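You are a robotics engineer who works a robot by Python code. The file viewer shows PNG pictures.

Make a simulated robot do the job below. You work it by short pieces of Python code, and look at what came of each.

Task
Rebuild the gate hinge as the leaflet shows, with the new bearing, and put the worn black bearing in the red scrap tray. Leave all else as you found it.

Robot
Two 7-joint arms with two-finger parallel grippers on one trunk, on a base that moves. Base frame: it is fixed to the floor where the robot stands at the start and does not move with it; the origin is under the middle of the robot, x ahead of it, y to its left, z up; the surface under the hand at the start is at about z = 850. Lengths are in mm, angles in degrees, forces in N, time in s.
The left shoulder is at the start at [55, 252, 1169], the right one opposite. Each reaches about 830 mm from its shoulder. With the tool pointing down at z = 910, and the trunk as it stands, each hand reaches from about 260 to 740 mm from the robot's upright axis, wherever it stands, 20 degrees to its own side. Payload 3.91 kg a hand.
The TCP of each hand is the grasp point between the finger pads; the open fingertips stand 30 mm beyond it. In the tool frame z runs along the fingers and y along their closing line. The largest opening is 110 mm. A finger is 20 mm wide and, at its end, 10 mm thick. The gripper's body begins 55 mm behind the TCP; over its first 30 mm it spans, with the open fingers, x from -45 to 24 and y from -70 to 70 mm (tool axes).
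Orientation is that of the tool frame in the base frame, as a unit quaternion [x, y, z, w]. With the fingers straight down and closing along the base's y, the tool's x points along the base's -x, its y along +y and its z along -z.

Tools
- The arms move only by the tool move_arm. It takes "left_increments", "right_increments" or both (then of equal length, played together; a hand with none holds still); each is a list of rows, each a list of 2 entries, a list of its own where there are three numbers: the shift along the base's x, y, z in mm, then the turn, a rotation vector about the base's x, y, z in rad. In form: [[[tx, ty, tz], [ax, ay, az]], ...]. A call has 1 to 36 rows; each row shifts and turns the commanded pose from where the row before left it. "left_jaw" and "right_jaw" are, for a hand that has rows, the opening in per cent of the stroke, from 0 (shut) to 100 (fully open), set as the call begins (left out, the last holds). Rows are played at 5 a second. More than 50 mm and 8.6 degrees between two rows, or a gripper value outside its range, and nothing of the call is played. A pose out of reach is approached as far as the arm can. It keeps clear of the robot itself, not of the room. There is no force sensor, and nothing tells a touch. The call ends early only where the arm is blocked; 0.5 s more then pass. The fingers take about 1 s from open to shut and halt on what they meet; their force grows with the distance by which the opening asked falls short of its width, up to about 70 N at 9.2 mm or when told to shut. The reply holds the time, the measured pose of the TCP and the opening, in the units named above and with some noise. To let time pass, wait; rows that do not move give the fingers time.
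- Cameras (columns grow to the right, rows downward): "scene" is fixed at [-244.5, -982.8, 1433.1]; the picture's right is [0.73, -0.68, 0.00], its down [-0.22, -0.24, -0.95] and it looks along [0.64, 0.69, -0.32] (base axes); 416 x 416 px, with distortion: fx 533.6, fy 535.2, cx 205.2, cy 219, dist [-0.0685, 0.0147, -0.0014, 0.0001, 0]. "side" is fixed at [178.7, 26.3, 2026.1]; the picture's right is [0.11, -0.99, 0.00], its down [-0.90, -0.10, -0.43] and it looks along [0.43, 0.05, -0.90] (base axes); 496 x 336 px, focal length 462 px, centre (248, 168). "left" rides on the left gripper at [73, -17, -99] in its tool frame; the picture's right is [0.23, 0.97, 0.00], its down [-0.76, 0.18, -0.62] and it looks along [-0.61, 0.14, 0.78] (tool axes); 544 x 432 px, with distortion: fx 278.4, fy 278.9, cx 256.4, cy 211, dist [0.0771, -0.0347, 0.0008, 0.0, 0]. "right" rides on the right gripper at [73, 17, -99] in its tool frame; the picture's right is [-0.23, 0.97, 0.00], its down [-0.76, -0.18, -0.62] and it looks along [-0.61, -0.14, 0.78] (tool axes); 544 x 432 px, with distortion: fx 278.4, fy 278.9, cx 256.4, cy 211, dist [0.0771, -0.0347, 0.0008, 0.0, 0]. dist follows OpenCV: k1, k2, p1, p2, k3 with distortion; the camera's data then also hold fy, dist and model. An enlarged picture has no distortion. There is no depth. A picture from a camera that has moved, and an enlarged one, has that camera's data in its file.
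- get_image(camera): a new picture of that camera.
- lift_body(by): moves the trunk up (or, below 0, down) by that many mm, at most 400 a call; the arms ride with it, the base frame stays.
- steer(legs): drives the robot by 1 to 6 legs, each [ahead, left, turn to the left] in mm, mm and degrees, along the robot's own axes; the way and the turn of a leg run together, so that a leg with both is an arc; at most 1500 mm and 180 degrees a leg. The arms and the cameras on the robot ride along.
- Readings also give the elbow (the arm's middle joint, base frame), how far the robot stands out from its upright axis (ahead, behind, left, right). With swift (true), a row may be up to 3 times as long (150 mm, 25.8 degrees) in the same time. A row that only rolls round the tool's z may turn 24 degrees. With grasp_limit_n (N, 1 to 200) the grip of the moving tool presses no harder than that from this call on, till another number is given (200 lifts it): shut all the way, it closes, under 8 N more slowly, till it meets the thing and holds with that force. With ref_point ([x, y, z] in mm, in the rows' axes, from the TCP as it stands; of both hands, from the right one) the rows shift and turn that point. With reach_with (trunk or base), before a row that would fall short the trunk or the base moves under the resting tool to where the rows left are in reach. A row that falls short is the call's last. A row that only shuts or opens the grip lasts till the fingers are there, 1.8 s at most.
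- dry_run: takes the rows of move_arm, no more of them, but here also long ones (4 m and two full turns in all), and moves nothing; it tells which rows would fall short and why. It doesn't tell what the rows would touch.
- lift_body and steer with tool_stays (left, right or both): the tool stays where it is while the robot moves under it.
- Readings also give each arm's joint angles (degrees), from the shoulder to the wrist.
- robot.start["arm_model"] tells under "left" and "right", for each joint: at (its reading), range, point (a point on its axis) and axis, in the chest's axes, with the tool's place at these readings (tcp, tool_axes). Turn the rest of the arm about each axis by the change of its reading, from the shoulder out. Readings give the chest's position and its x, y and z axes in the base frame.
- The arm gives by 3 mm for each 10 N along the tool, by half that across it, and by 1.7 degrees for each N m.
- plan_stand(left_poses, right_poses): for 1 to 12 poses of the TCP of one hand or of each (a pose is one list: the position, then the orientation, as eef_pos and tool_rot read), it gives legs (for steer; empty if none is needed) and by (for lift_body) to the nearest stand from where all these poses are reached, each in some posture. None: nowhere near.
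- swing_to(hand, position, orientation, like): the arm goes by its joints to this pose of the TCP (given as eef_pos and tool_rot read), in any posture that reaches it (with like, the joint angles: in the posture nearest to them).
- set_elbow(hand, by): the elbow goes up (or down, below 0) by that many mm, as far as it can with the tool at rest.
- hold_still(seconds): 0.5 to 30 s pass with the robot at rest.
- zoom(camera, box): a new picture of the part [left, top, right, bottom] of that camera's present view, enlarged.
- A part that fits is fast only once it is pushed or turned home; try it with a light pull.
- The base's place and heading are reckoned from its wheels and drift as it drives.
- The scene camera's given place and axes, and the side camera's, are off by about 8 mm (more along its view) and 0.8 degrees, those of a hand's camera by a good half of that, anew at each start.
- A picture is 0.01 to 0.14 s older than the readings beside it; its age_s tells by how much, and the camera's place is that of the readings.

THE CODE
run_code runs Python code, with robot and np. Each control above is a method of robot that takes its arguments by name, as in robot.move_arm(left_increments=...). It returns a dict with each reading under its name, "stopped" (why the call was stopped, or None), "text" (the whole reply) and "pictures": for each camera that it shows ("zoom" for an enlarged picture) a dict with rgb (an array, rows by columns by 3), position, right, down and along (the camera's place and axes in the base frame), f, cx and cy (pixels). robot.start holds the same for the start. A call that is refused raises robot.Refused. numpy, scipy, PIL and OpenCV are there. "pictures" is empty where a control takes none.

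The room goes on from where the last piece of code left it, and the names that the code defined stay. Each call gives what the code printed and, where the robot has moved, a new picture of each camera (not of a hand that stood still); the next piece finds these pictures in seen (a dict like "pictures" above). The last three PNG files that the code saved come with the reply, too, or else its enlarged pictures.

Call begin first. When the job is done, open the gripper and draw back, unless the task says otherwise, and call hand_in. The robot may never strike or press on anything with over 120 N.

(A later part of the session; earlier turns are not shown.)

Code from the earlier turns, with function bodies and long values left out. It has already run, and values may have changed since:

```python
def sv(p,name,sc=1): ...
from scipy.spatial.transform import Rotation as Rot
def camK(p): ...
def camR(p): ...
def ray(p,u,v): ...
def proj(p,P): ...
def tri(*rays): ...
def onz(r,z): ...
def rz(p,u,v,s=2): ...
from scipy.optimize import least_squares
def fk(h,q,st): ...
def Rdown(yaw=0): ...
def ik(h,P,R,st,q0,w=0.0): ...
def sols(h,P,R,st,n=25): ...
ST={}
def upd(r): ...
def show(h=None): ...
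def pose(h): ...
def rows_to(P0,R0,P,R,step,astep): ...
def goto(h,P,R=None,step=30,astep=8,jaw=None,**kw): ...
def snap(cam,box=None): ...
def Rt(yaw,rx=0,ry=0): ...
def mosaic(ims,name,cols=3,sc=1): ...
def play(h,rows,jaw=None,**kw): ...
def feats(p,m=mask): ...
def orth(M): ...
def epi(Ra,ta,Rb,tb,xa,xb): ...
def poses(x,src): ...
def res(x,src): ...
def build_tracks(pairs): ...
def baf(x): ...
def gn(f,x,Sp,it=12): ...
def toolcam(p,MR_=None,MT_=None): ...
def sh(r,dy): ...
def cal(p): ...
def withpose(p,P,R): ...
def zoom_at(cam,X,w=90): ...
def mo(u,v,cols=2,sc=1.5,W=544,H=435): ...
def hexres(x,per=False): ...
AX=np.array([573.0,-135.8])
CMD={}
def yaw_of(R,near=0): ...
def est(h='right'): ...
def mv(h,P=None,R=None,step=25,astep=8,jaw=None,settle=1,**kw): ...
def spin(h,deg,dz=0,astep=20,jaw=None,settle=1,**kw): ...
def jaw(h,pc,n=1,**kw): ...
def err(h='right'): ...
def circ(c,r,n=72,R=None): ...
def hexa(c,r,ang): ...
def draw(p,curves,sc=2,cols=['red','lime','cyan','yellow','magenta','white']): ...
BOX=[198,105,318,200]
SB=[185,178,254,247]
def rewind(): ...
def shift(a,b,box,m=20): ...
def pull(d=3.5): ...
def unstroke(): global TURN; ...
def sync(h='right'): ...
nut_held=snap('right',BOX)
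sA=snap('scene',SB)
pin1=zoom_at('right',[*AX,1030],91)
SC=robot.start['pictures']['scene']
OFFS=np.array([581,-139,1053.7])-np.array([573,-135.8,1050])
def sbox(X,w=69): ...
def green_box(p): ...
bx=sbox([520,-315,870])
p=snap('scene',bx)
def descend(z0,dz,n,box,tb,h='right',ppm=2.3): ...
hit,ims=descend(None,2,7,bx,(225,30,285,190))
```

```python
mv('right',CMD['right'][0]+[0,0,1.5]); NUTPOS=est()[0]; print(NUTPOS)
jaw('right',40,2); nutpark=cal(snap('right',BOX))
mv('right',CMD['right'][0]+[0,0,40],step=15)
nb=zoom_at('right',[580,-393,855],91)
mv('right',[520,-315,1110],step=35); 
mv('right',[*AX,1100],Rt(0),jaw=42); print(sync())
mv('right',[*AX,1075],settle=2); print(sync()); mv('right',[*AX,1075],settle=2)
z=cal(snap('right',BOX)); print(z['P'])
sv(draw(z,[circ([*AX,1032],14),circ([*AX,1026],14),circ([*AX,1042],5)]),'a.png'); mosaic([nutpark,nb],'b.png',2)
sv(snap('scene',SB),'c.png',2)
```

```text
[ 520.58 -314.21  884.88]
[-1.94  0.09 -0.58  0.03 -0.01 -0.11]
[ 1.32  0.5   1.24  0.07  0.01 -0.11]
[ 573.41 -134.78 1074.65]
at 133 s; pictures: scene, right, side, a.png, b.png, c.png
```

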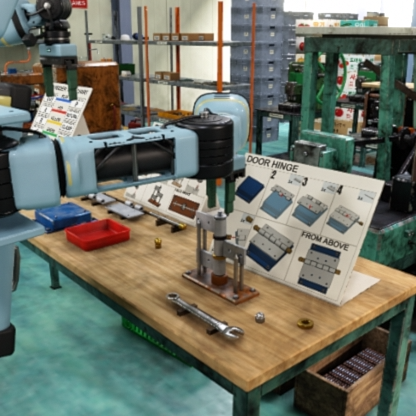

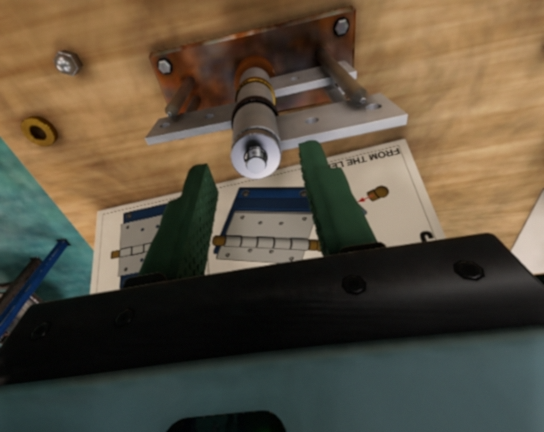

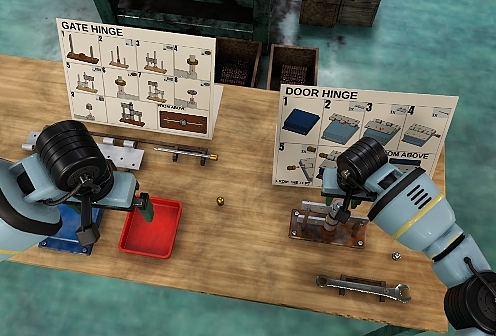

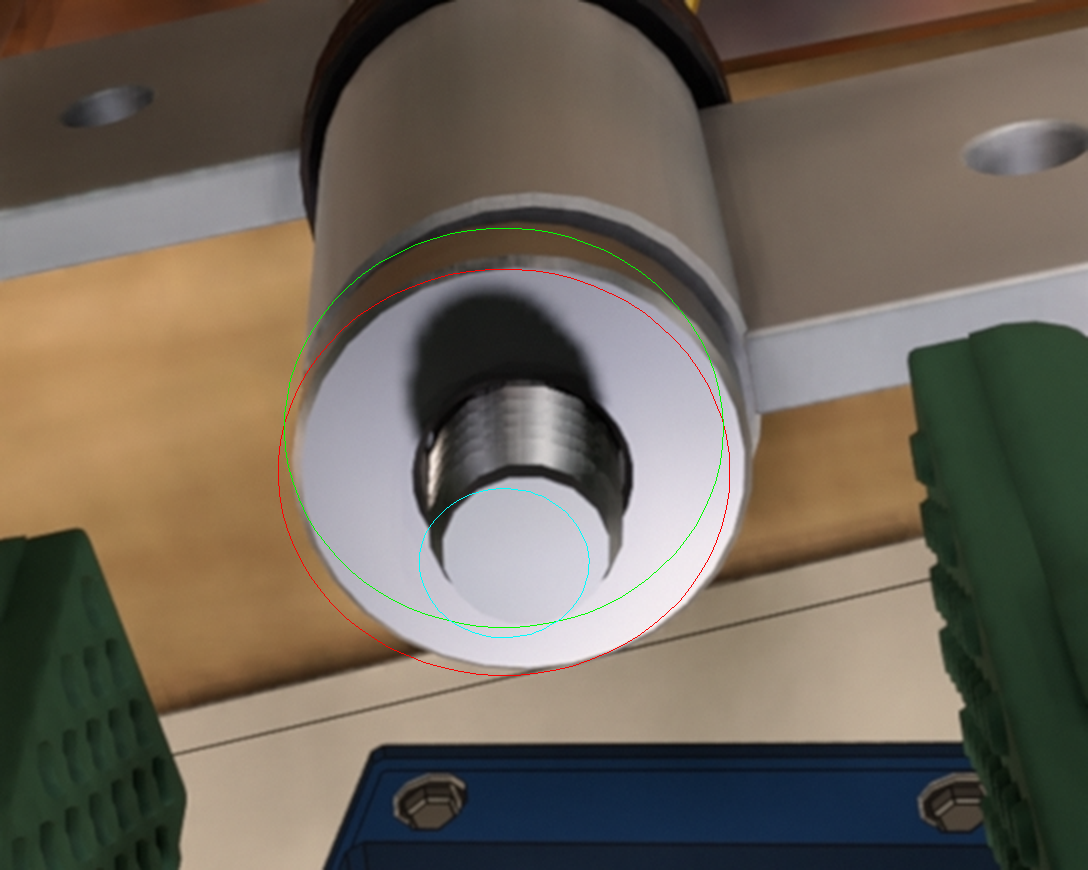

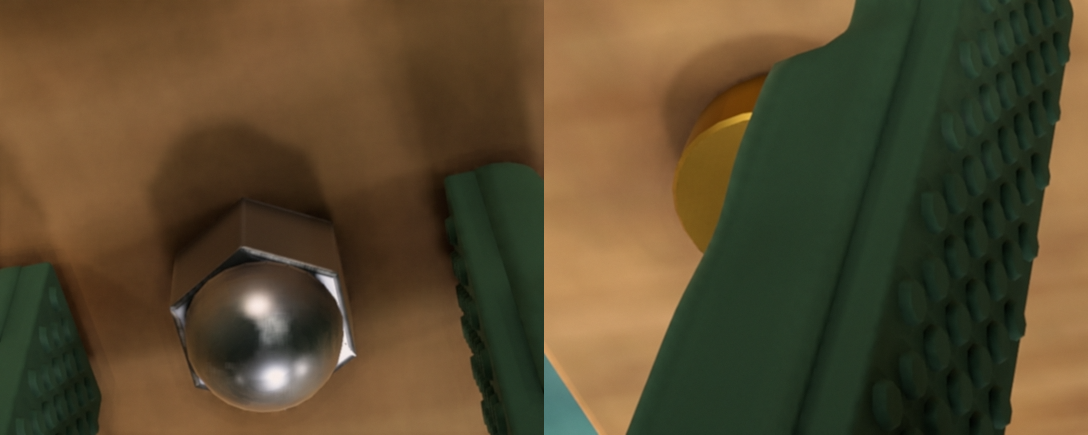

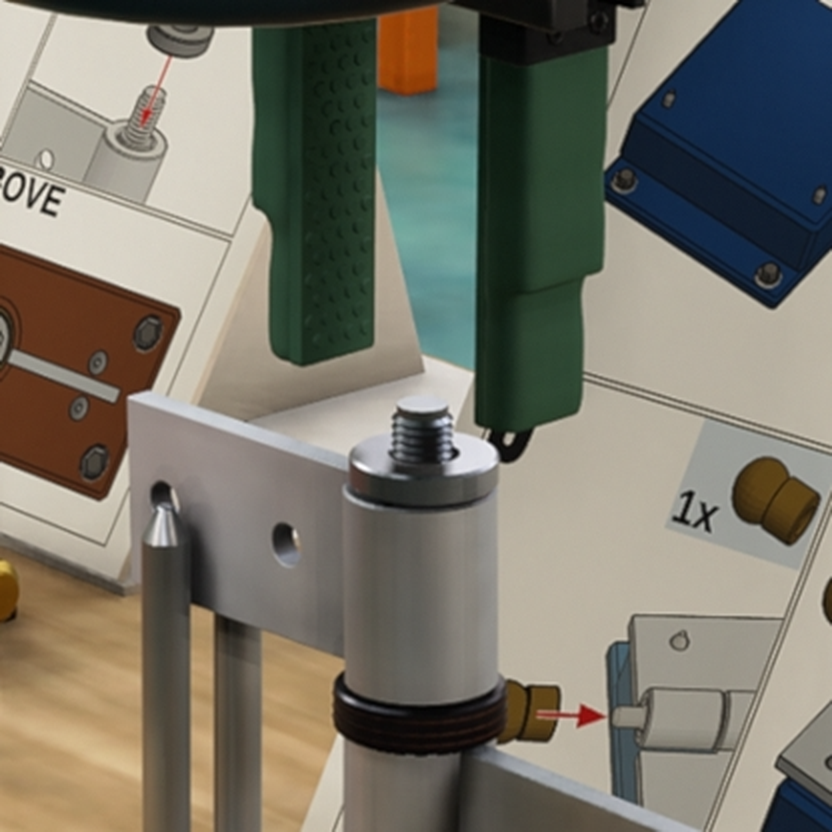

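```python
from scipy.ndimage import map_coordinates,gaussian_filter
def fitcirc(p,c,r,fix='z',rng_=8,arc=None,sign=0,it=3,R=None,verbose=True):
    g=gaussian_filter(p['rgb'].astype(float),(0.8,0.8,0)); c=np.array(c,float)
    a=np.radians(np.arange(0,360,3.) if arc is None else np.concatenate([np.arange(x,y,3.) for x,y in arc]))
    U=np.c_[np.cos(a),np.sin(a),0*a]
    if R is not None: U=R.apply(U)
    for k in range(it):
        uv=proj(p,c+r*U);n=proj(p,c+(r+.1)*U)-uv;n/=np.linalg.norm(n,axis=1)[:,None]
        t=np.arange(-rng_,rng_+.01,.25);pts=uv[:,None]+n[:,None]*t[None,:,None]
        v=np.stack([map_coordinates(g[...,i],[pts[...,1],pts[...,0]],order=1,mode='nearest') for i in range(3)],-1)
        d=np.gradient(v,axis=1);m=np.linalg.norm(d,axis=2) if sign==0 else sign*d.sum(2)
        j=m.argmax(1);e=uv+n*t[j][:,None];w=np.clip(m.max(1)/np.percentile(m.max(1),70),0,1)
        def unp(x):
            if fix=='z': return np.array([x[0],x[1],c[2]]),x[2]
            if fix=='r': return np.array(x[:3]),r
            return np.array([x[0],x[1],c[2]]),r
        def f(x):
            cc,rr=unp(x);return ((proj(p,cc+rr*U)-e)*n).sum(1)*w
        s=least_squares(f,[c[0],c[1],r if fix=='z' else c[2]],loss='cauchy',f_scale=.6);c,r=unp(s.x);rng_=max(2.5,rng_/2)
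    if verbose: print('circle',c,round(r,2),'res',np.median(np.abs(s.fun)).round(2))
    return c,r
c,r_=fitcirc(z,[573,-134.5,1041.5],4.9)
mv('right',None,Rt(-90),settle=2); print(err())
z2=cal(snap('right',BOX)); print(z2['P'])
c2,r2=fitcirc(z2,[573,-135,1041.5],4.9,rng_=14)
print(tri((z['position'],(c-z['position'])/np.linalg.norm(c-z['position'])),(z2['position'],(c2-z2['position'])/np.linalg.norm(c2-z2['position']))))
sv(draw(z2,[circ(c2,r2),circ([*c2[:2],1032],14)]),'a.png')
```

```text
circle [ 572.77 -134.45 1041.5 ] 4.96 res 0.09
[ 1.21  0.4   0.45 -0.02  0.13 -0.1 ]
[ 574.21 -135.4  1075.45]
circle [ 573.96 -133.91 1041.5 ] 5.28 res 0.41
(array([ 573.72, -134.71, 1039.88]), [0.08136324614628684, 0.08136324614631447])
at 136 s; pictures: scene, right, side, a.png
```

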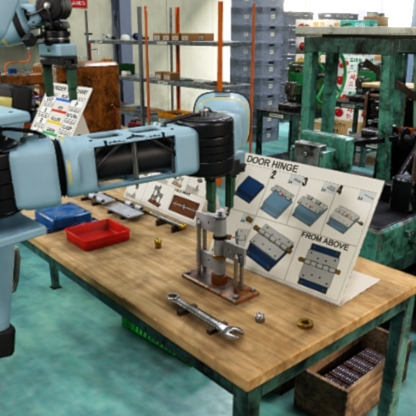

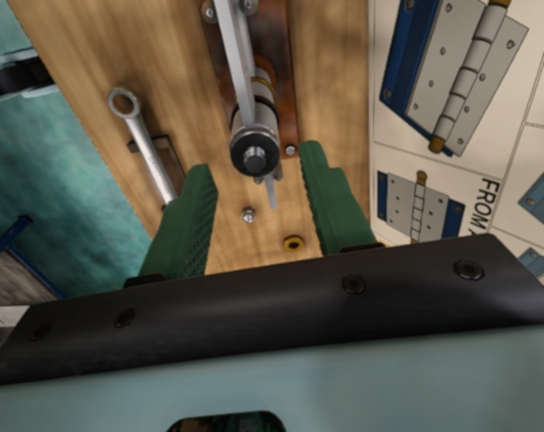

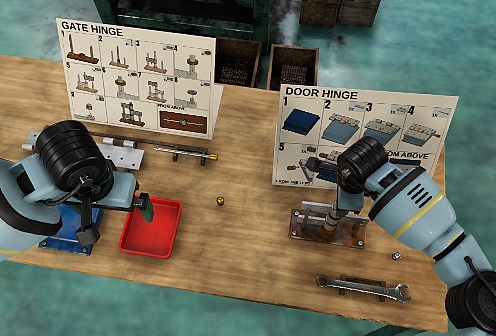

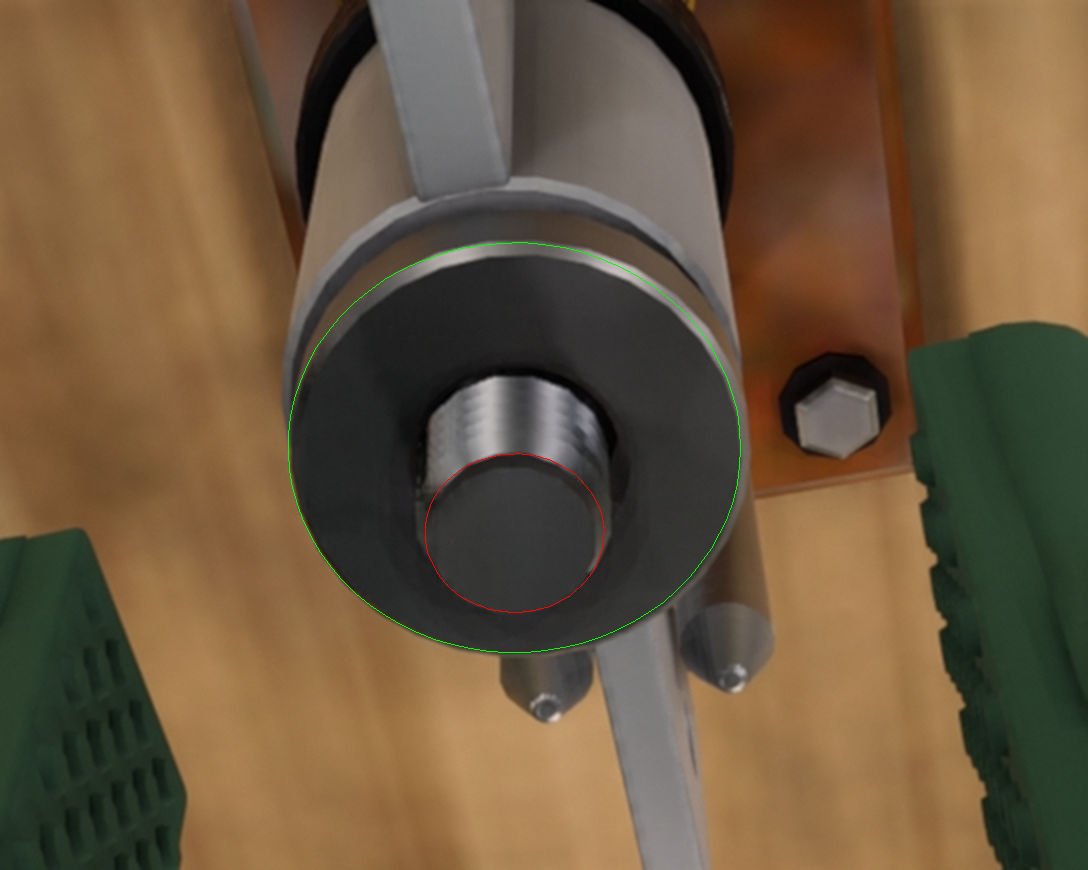

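```python
mv('right',CMD['right'][0]+[0,0.8,-17],step=6,settle=2); print(est()[0])
jaw('right',30,2); print(ST['right_width'])
z=cal(snap('right',BOX)); sv(draw(toolcam(z),[circ([0,0,26],14)]),'a.png')
sv(snap('scene',SB)['rgb'][120:330,110:330],'b.png',4)
```

```text
[ 573.18 -134.8  1057.87]
32.8
at 138 s; pictures: scene, right, side, a.png, b.png
```

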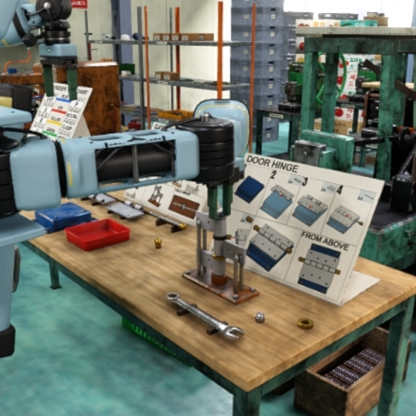

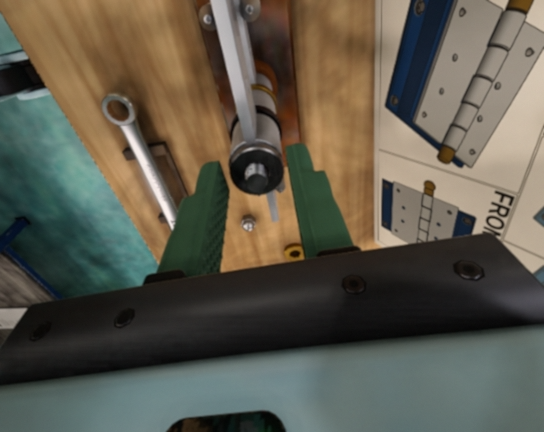

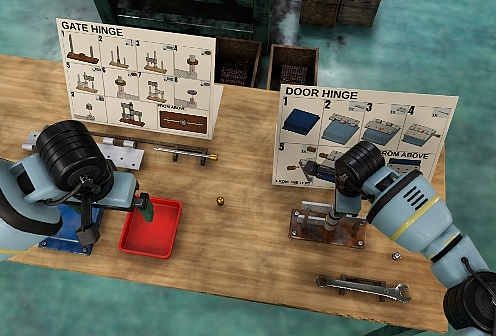

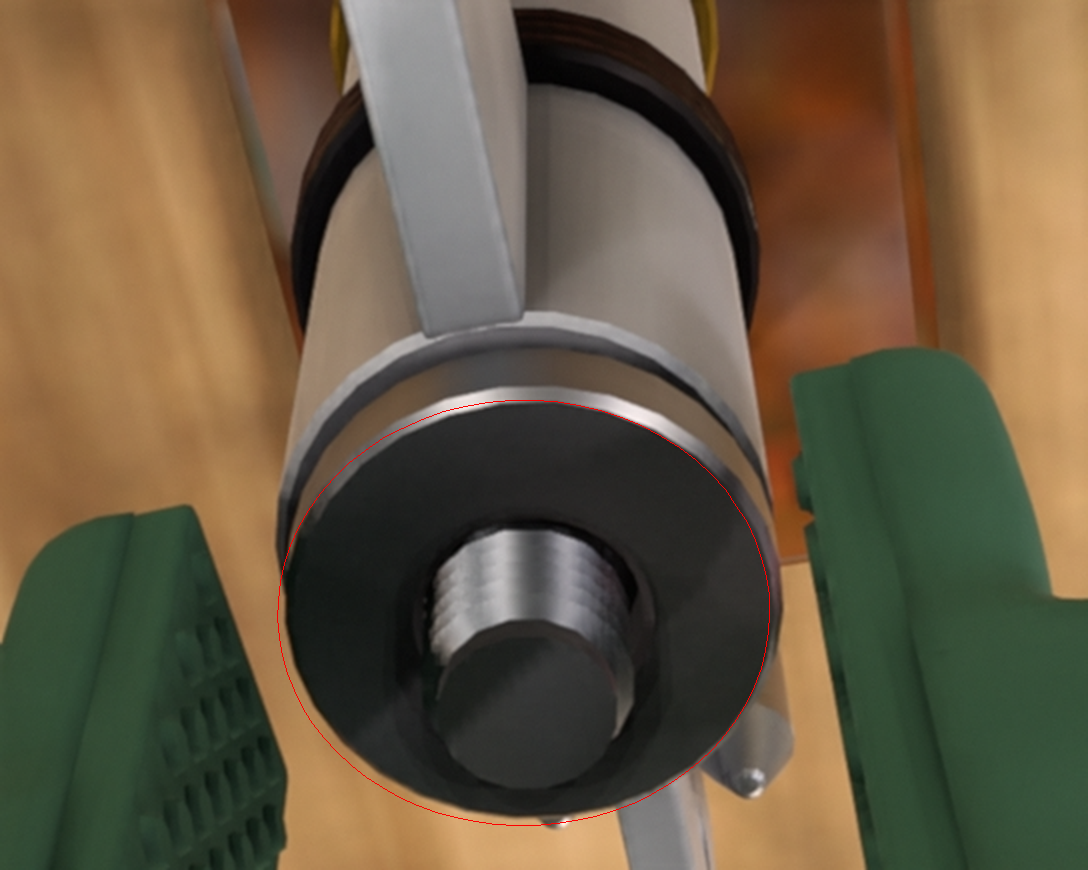

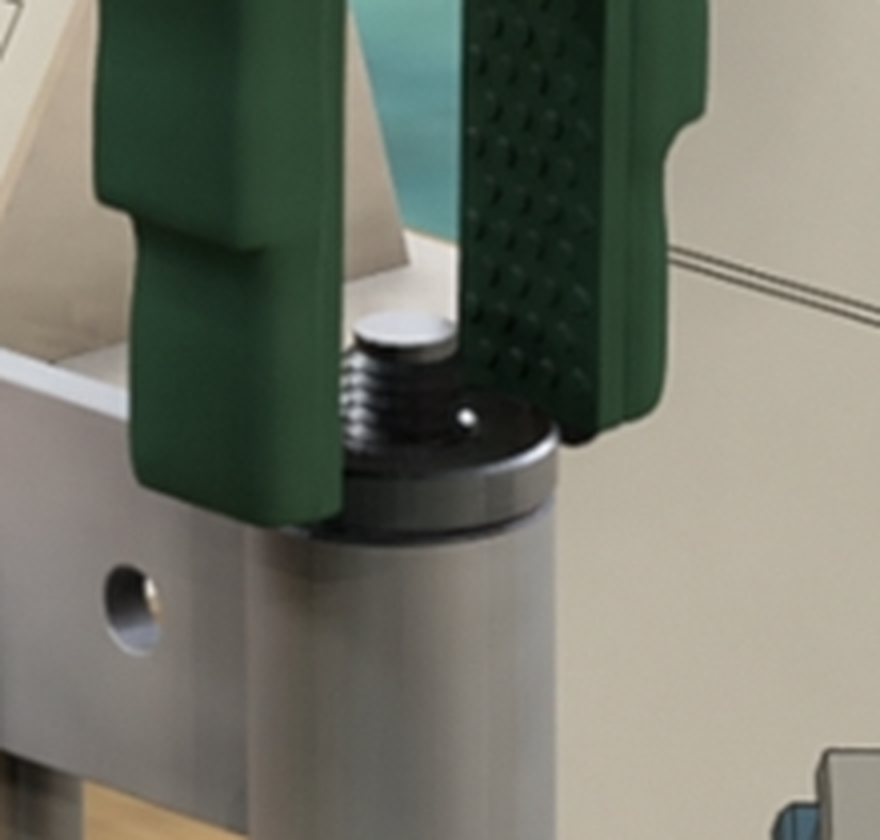

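```python
mv('right',CMD['right'][0]+[0.4,0.2,-1.7],step=6,settle=2); print(est()[0])
a=snap('scene',SB)
jaw('right',0,2,grasp_limit_n=30); print(ST['right_width'],est()[0]); WASH_GRIP=est()
b=snap('scene',SB); z0=snap('right',BOX)
mv('right',CMD['right'][0]+[0,0,4],step=2,settle=2); print(ST['right_width'],est()[0])
c=snap('scene',SB); z=cal(snap('right',BOX))
mosaic([z0,z],'a.png',2,1.5); mosaic([p['rgb'][120:330,110:330] for p in(a,b,c)],'b.png',3,2.5)
```

```text
[ 573.22 -134.53 1055.31]
26.8 [ 573.12 -134.59 1055.22]
26.8 [ 573.98 -134.08 1060.19]
at 141 s; pictures: scene, right, side, a.png, b.png
```

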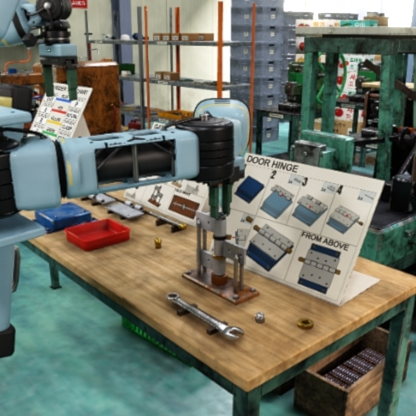

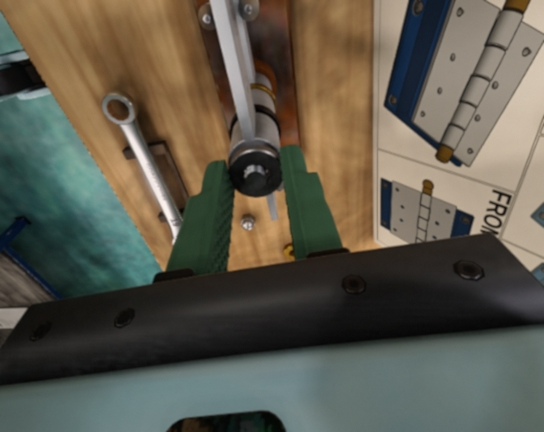

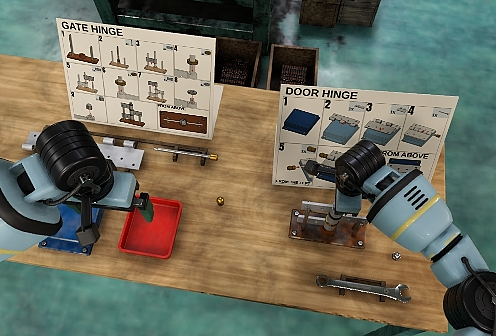

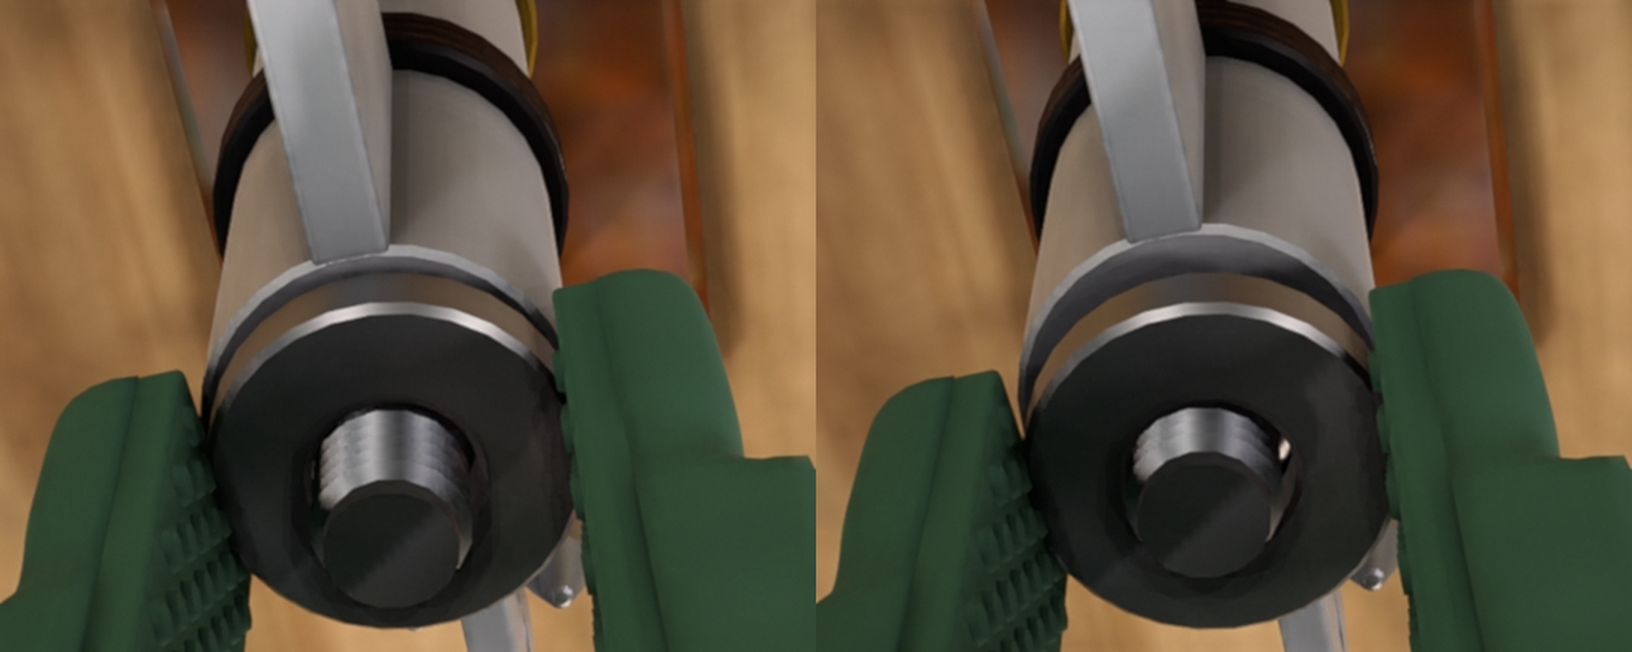

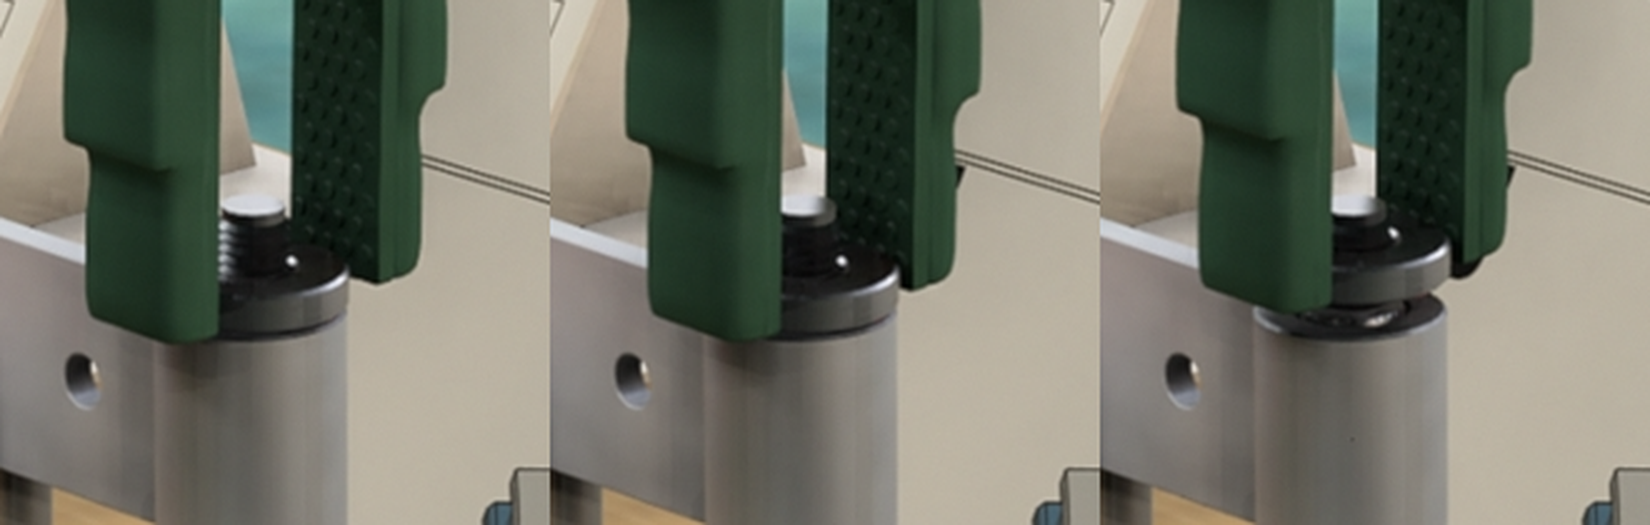

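```python
mv('right',CMD['right'][0]+[0,0,14],step=3,settle=2); WREF=(cal(snap('right',BOX)),snap('scene',SB)); print(WREF[0]['P'])
mv('right',CMD['right'][0]+[0,0,35],step=12)
mv('right',[590,-320,1110],Rt(0)); 
mv('right',[590,-320,960],step=30); print(sync()); 
mv('right',[590,-320,888],step=15,settle=2); print(sync()); show('right')
bx=sbox([590,-320,870]); p=snap('scene',bx); sv(p,'b.png',2); mosaic([WREF[0],WREF[1]],'a.png',2,1.5)
```

```text
[ 573.81 -134.42 1074.88]
[ 2.71  1.4   2.    0.04  0.36 -0.11]
[-1.78 -0.28 -2.    0.    0.41 -0.12]
right [588.6, -320.3, 886.3] [0.001, 1.0, 0.0, -0.003] w 26.8 [85.0, 31.5, -91.1, 51.9, -94.9, 74.5, -158.7]
chest [-3.0, 0.1, 1249.9] [0.9816, 0.0, -0.191] t 149.1 [2.5, -2.5, 0.0]
at 149 s; pictures: scene, right, side, b.png, a.png
```

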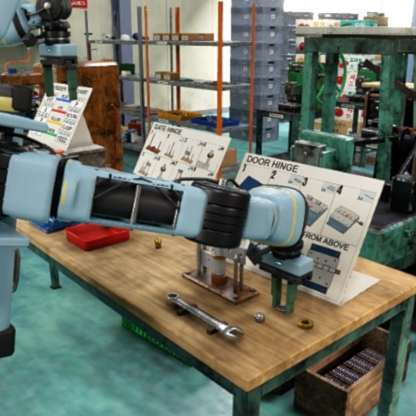

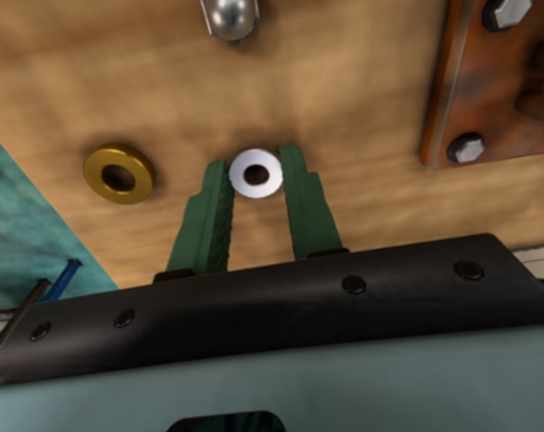

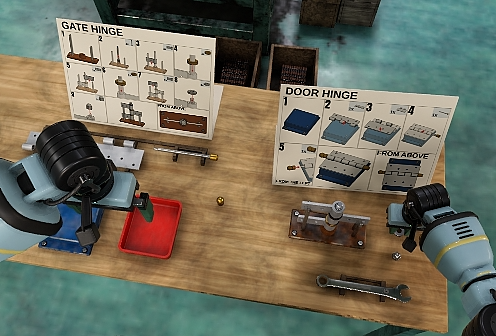

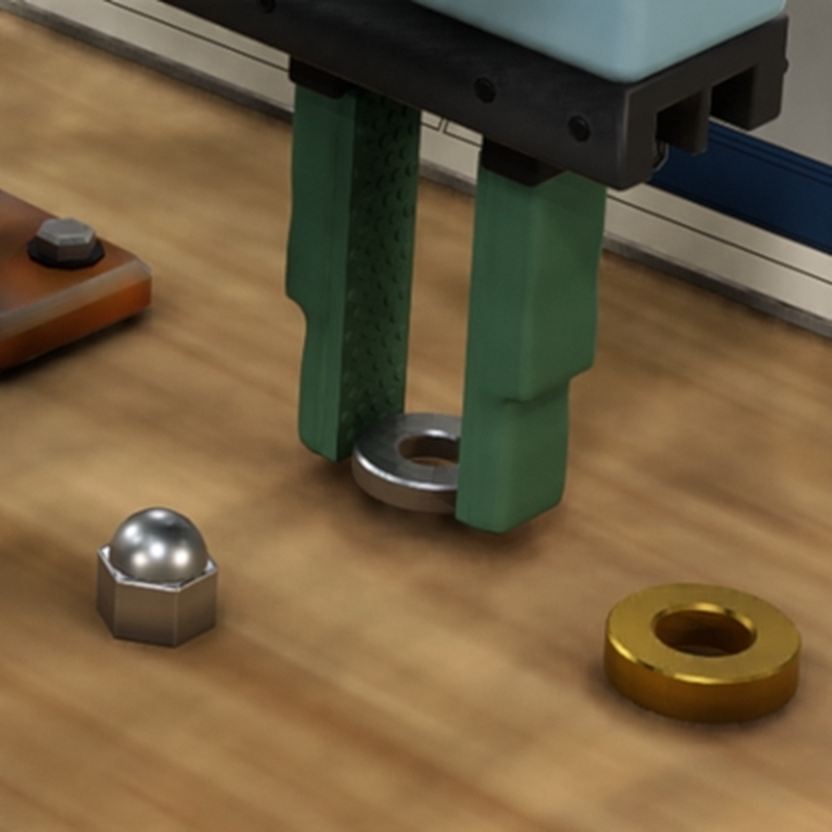

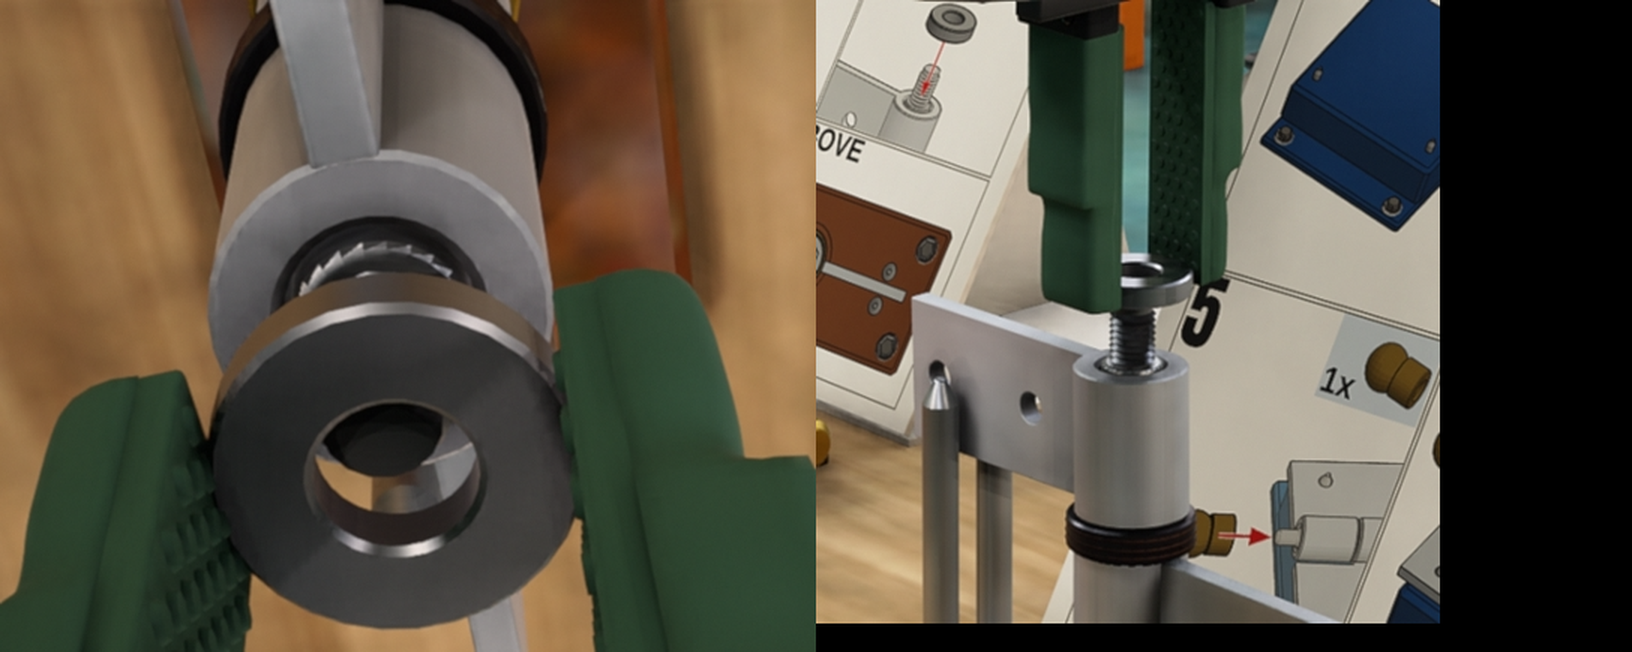

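```python
hit,ims=descend(None,1.5,7,bx,(235,40,300,200))
if hit:
    mv('right',CMD['right'][0]+[0,0,1.0]); WPOS=est()[0]; print(WPOS)
    jaw('right',42,2); wpark=cal(snap('right',BOX))
    mv('right',CMD['right'][0]+[0,0,40],step=15)
    nb=zoom_at('right',[580,-393,855],91)
    mv('right',[590,-320,1110],step=35); 
    mv('right',[573,-100,1110],Rt(-90),jaw=30); print(sync())
    lv1=cal(snap('right',[140,0,380,190]))
    mosaic([wpark,nb,lv1],'a.png',2,1.5)
```

```text
cmd 884.5 px [-0.63  2.98] 0.983 est z 885.3 [ 0.39 -0.54] [-0.01  0.35 -0.14] 26.8
cmd 883.0 px [-0.24  3.03] 0.989 est z 884.0 [ 0.57 -0.33] [ 0.04  0.39 -0.16] 26.8
cmd 881.5 px [-0.13  5.53] 0.984 est z 881.9 [ 0.23 -0.57] [-0.02  0.37 -0.16] 26.8
cmd 880.0 px [-0.35  1.98] 0.991 est z 881.2 [-0.1 -1.4] [ 0.01  0.37 -0.24] 26.8
cmd 878.5 px [-0.16  0.14] 0.996 est z 881.2 [-0.03 -1.35] [-0.    0.27 -0.25] 26.8
[ 588.19 -321.65  881.21]
[ 1.38 -1.25  0.52  0.13  0.27 -0.03]
at 160 s; pictures: scene, right, side, a.png
```

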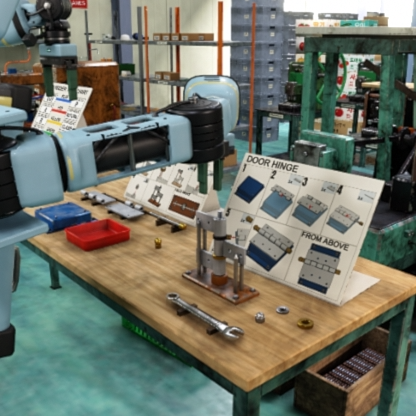

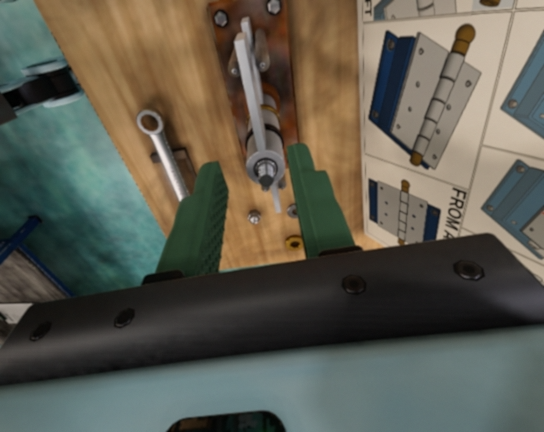

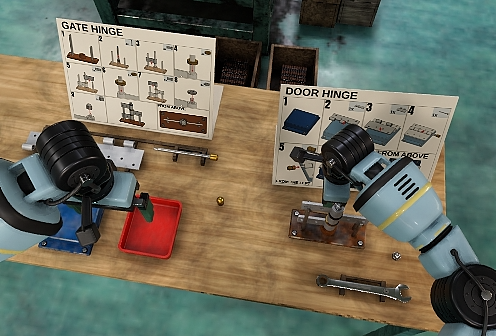

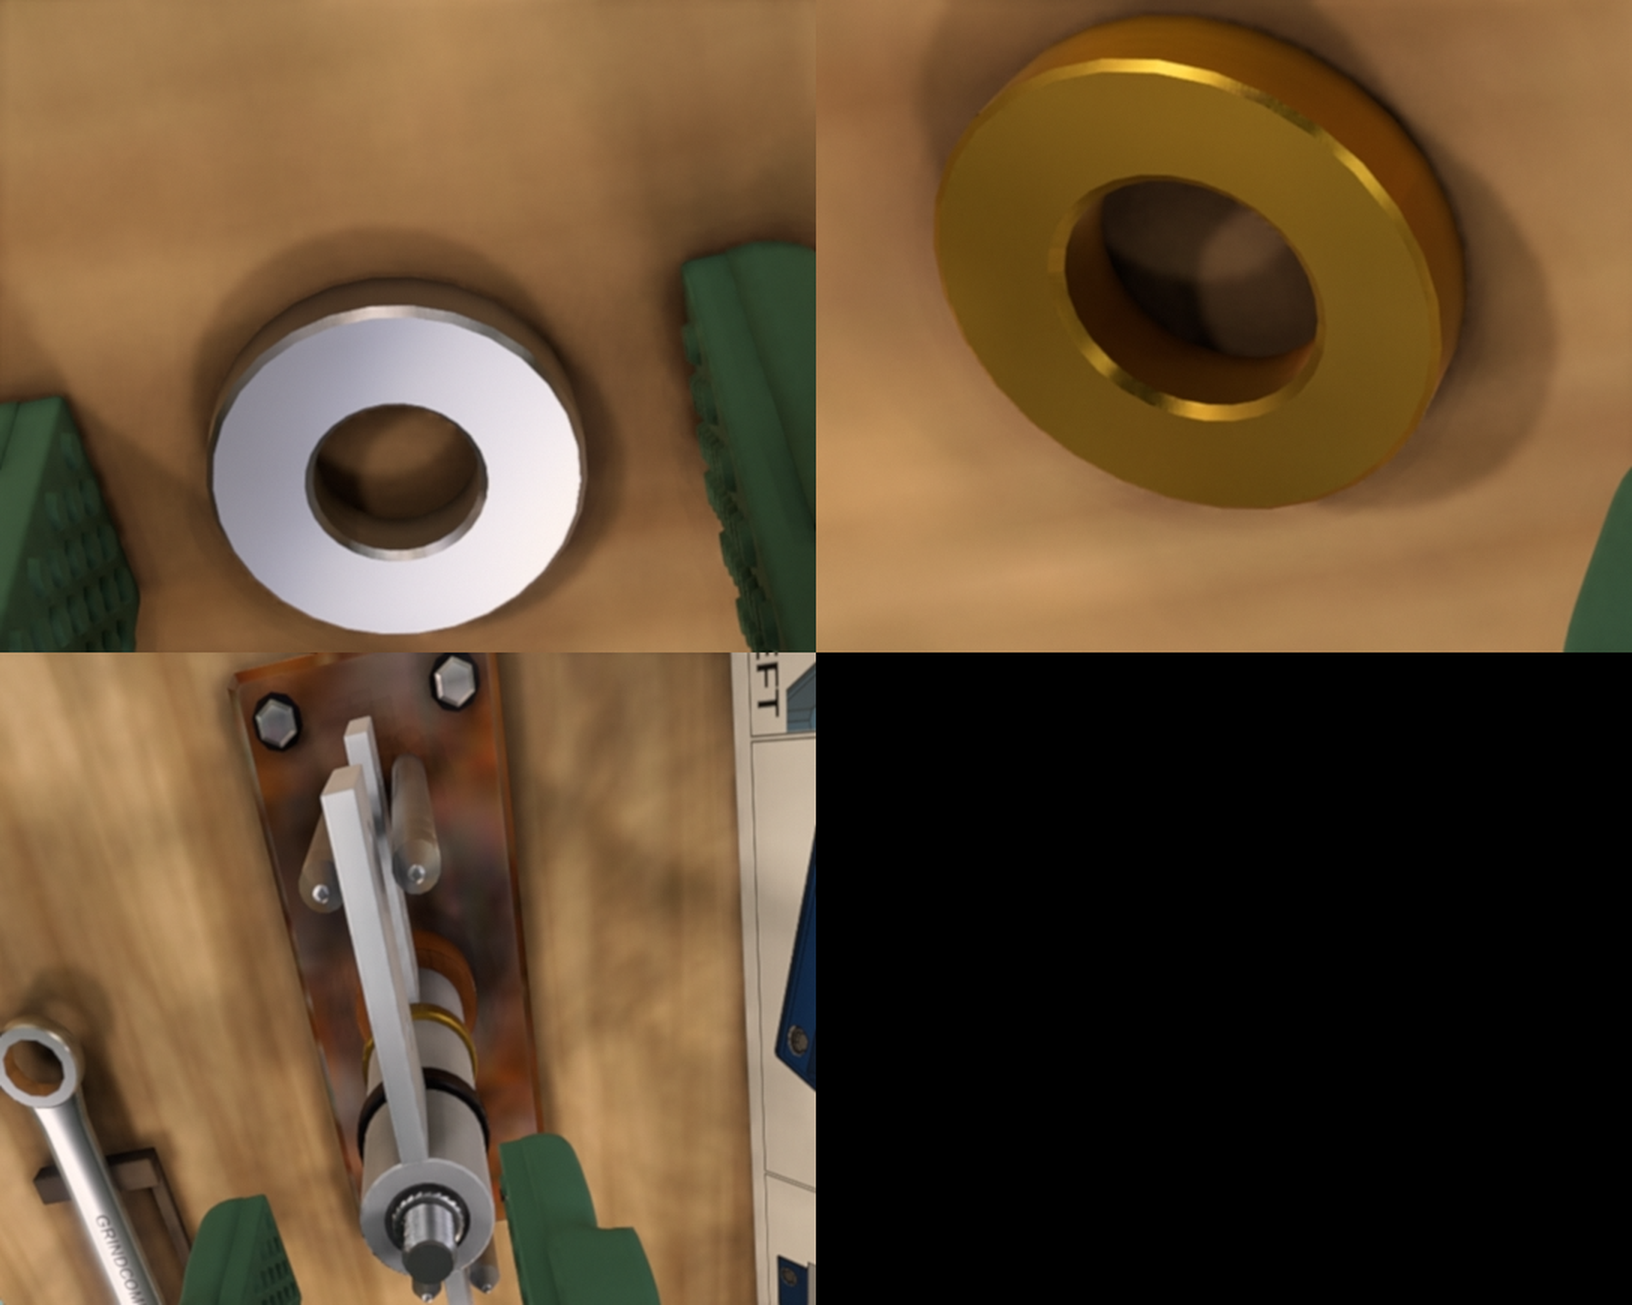

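```python
def rm(views_,u,v,**k):
    i,u,v=mo(u,v,**k); return ray(views_[i],u,v)
V=[wpark,nb,lv1]
for n,(u,v,z) in dict(a=(322,797,1025),b=(354,790,1025),c=(399,1165,1025),d=(426,1160,1025),p1=(321,893,1008),p2=(417,874,1008),pin=(429,1262,1040.5)).items(): print(n,onz(rm(V,u,v),z))
print('bearing',onz(rm(V,1187,297),858.5),onz(rm(V,935,235),858.5),onz(rm(V,1440,330),858.5))
spin('right',-180); mv('right',[574,-104,1085],settle=2); print(sync()); show('right')
lv2=cal(snap('right',[150,60,370,235])); sv(lv2,'a.png',2)
```

```text
a [ 573.71  -50.32 1025.  ]
b [ 579.16  -50.53 1025.  ]
c [ 571.3  -118.75 1025.  ]
d [ 577.07 -118.9  1025.  ]
p1 [ 567.57  -67.8  1008.  ]
p2 [ 586.28  -68.7  1008.  ]
pin [ 574.14 -133.97 1040.5 ]
bearing [ 576.03 -392.32  858.5 ] [ 567.95 -406.7   858.5 ] [ 582.34 -376.43  858.5 ]
[-1.8   0.24  0.35 -0.1  -0.22  0.01]
right [572.1, -103.9, 1085.2] [-0.707, 0.707, -0.002, 0.001] w 34.0 [105.9, 15.4, -94.1, 63.5, -84.6, 89.7, 137.8]
chest [-3.1, 1.3, 1250.3] [0.9822, 0.0, -0.1877] t 162.9 [2.5, -2.5, 0.0]
at 163 s; pictures: scene, right, side, a.png
```

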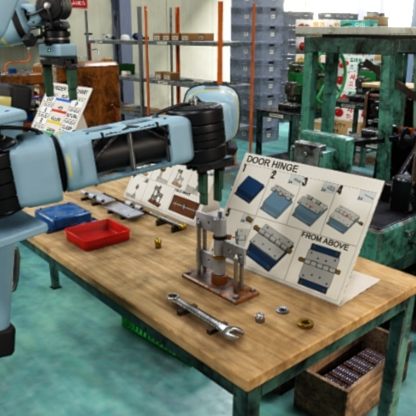

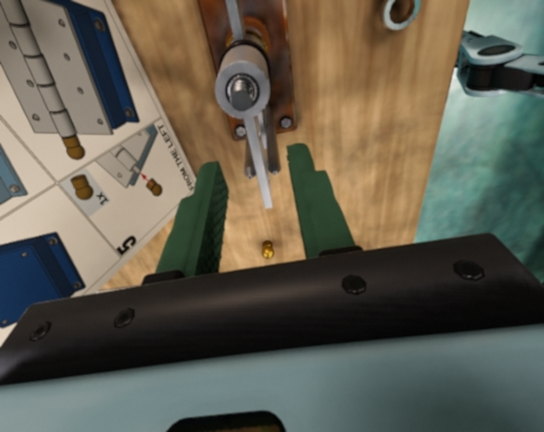

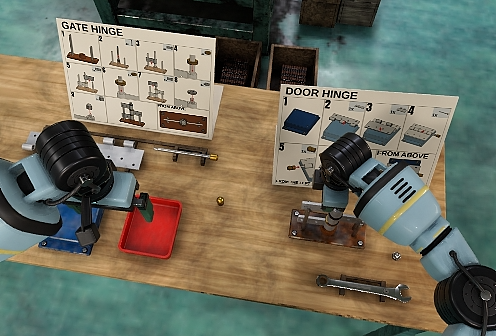

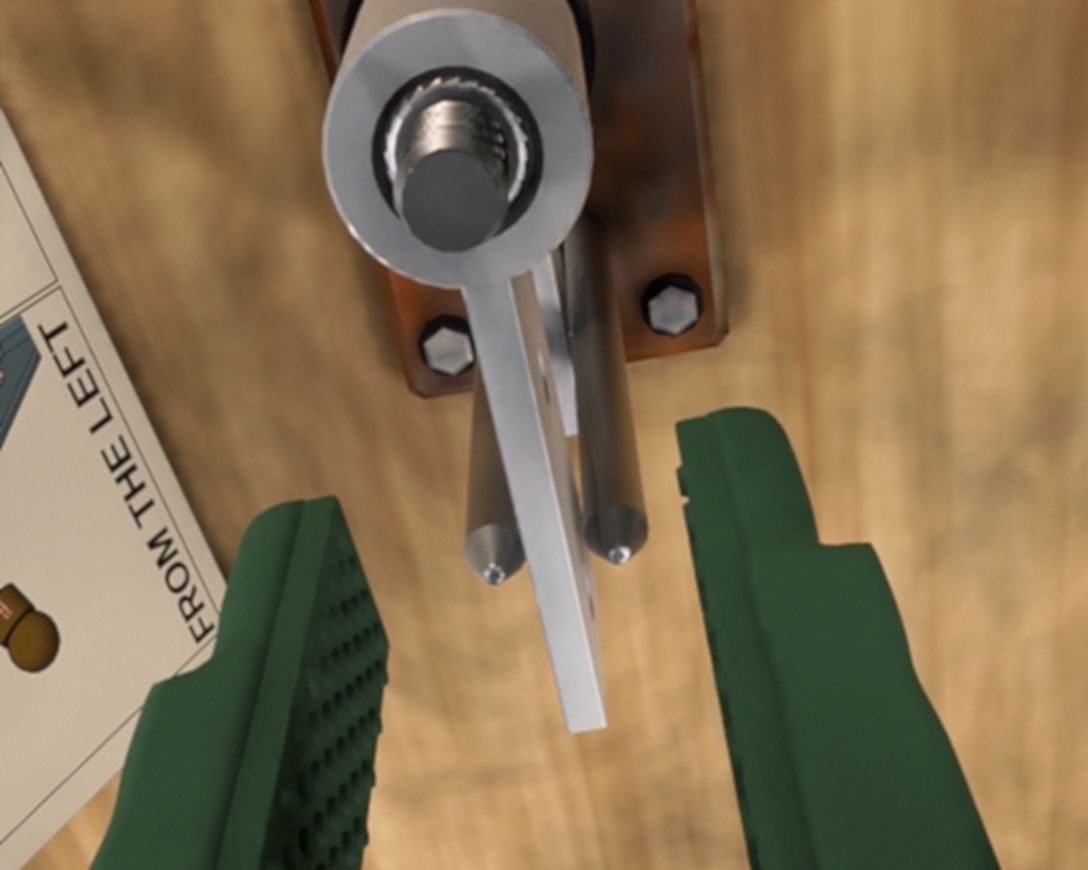

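```python
A=tri(rm(V,322,797),rz(lv2,606,727));B=tri(rm(V,354,790),rz(lv2,570,731));print(A,B)
print('c',tri(rm(V,399,1165),rz(lv2,510,279)),'d',tri(rm(V,426,1160),rz(lv2,466,288)))
print('posts',tri(rm(V,321,893),rz(lv2,619,554)),tri(rm(V,417,874),rz(lv2,493,574)))
print('pin',tri(rm(V,429,1262),rz(lv2,453,201)))
print([onz(rz(lv2,u,v),1025) for u,v in[(606,727),(570,731),(510,279),(466,288)]])
c,r_=fitcirc(lv2,onz(rz(lv2,457,150),1025),15,rng_=6)
```

```text
(array([ 572.63,  -50.69, 1020.75]), [0.6943331749114785, 0.6943331749111742]) (array([ 578.11,  -50.93, 1020.44]), [0.7714305600550522, 0.7714305600549001])
c (array([ 570.62, -119.85, 1022.56]), [0.42599925231924135, 0.4259992523193176]) d (array([ 576.2 , -119.99, 1022.44]), [0.7044033038885034, 0.7044033038884303])
posts (array([ 566.31,  -68.69, 1002.85]), [0.672552455781021, 0.6725524557810382]) (array([ 585.53,  -69.57, 1002.95]), [0.6472358489042606, 0.6472358489044432])
pin (array([ 573.26, -134.81, 1038.87]), [0.7434005088958213, 0.7434005088958007])
[array([ 571.53,  -53.81, 1025.  ]), array([ 576.76,  -54.26, 1025.  ]), array([ 569.99, -120.63, 1025.  ]), array([ 575.19, -120.74, 1025.  ])]
circle [ 572.49 -135.05 1025.  ] 14.75 res 0.22
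at 163 s; pictures: none, as the robot has not moved
```

```python
print(lv2['P'],CMD['right'][0])
Rl=Rt(-271.65); Rg=Rot.from_euler('x',-1.6,degrees=True)*Rl
mv('right',CMD['right'][0]+[573.0-lv2['P'][0],1,-25],Rg,step=12,jaw=20)
mv('right',CMD['right'][0]+[0,0,1030.5-CMD['right'][0][2]],step=8,settle=2); print(err(),CMD['right'][0])
LB=[150,40,370,215]
z=cal(snap('right',LB)); sv(draw(toolcam(z),[np.array([[30,3,8],[-50,3,8]]),np.array([[30,-3,8],[-50,-3,8]]),circ([32,0,8],15)]),'a.png')
SB2=sbox([573,-115,1030],80); sv(snap('scene',SB2),'b.png',2)
```

```text
[ 572.2  -103.76 1085.35] [ 572.2  -103.76 1085.35]
[ 0.79 -1.3  -0.98 -0.19  0.08 -0.23] [ 573.   -102.76 1030.5 ]
at 165 s; pictures: scene, right, side, a.png, b.png
```

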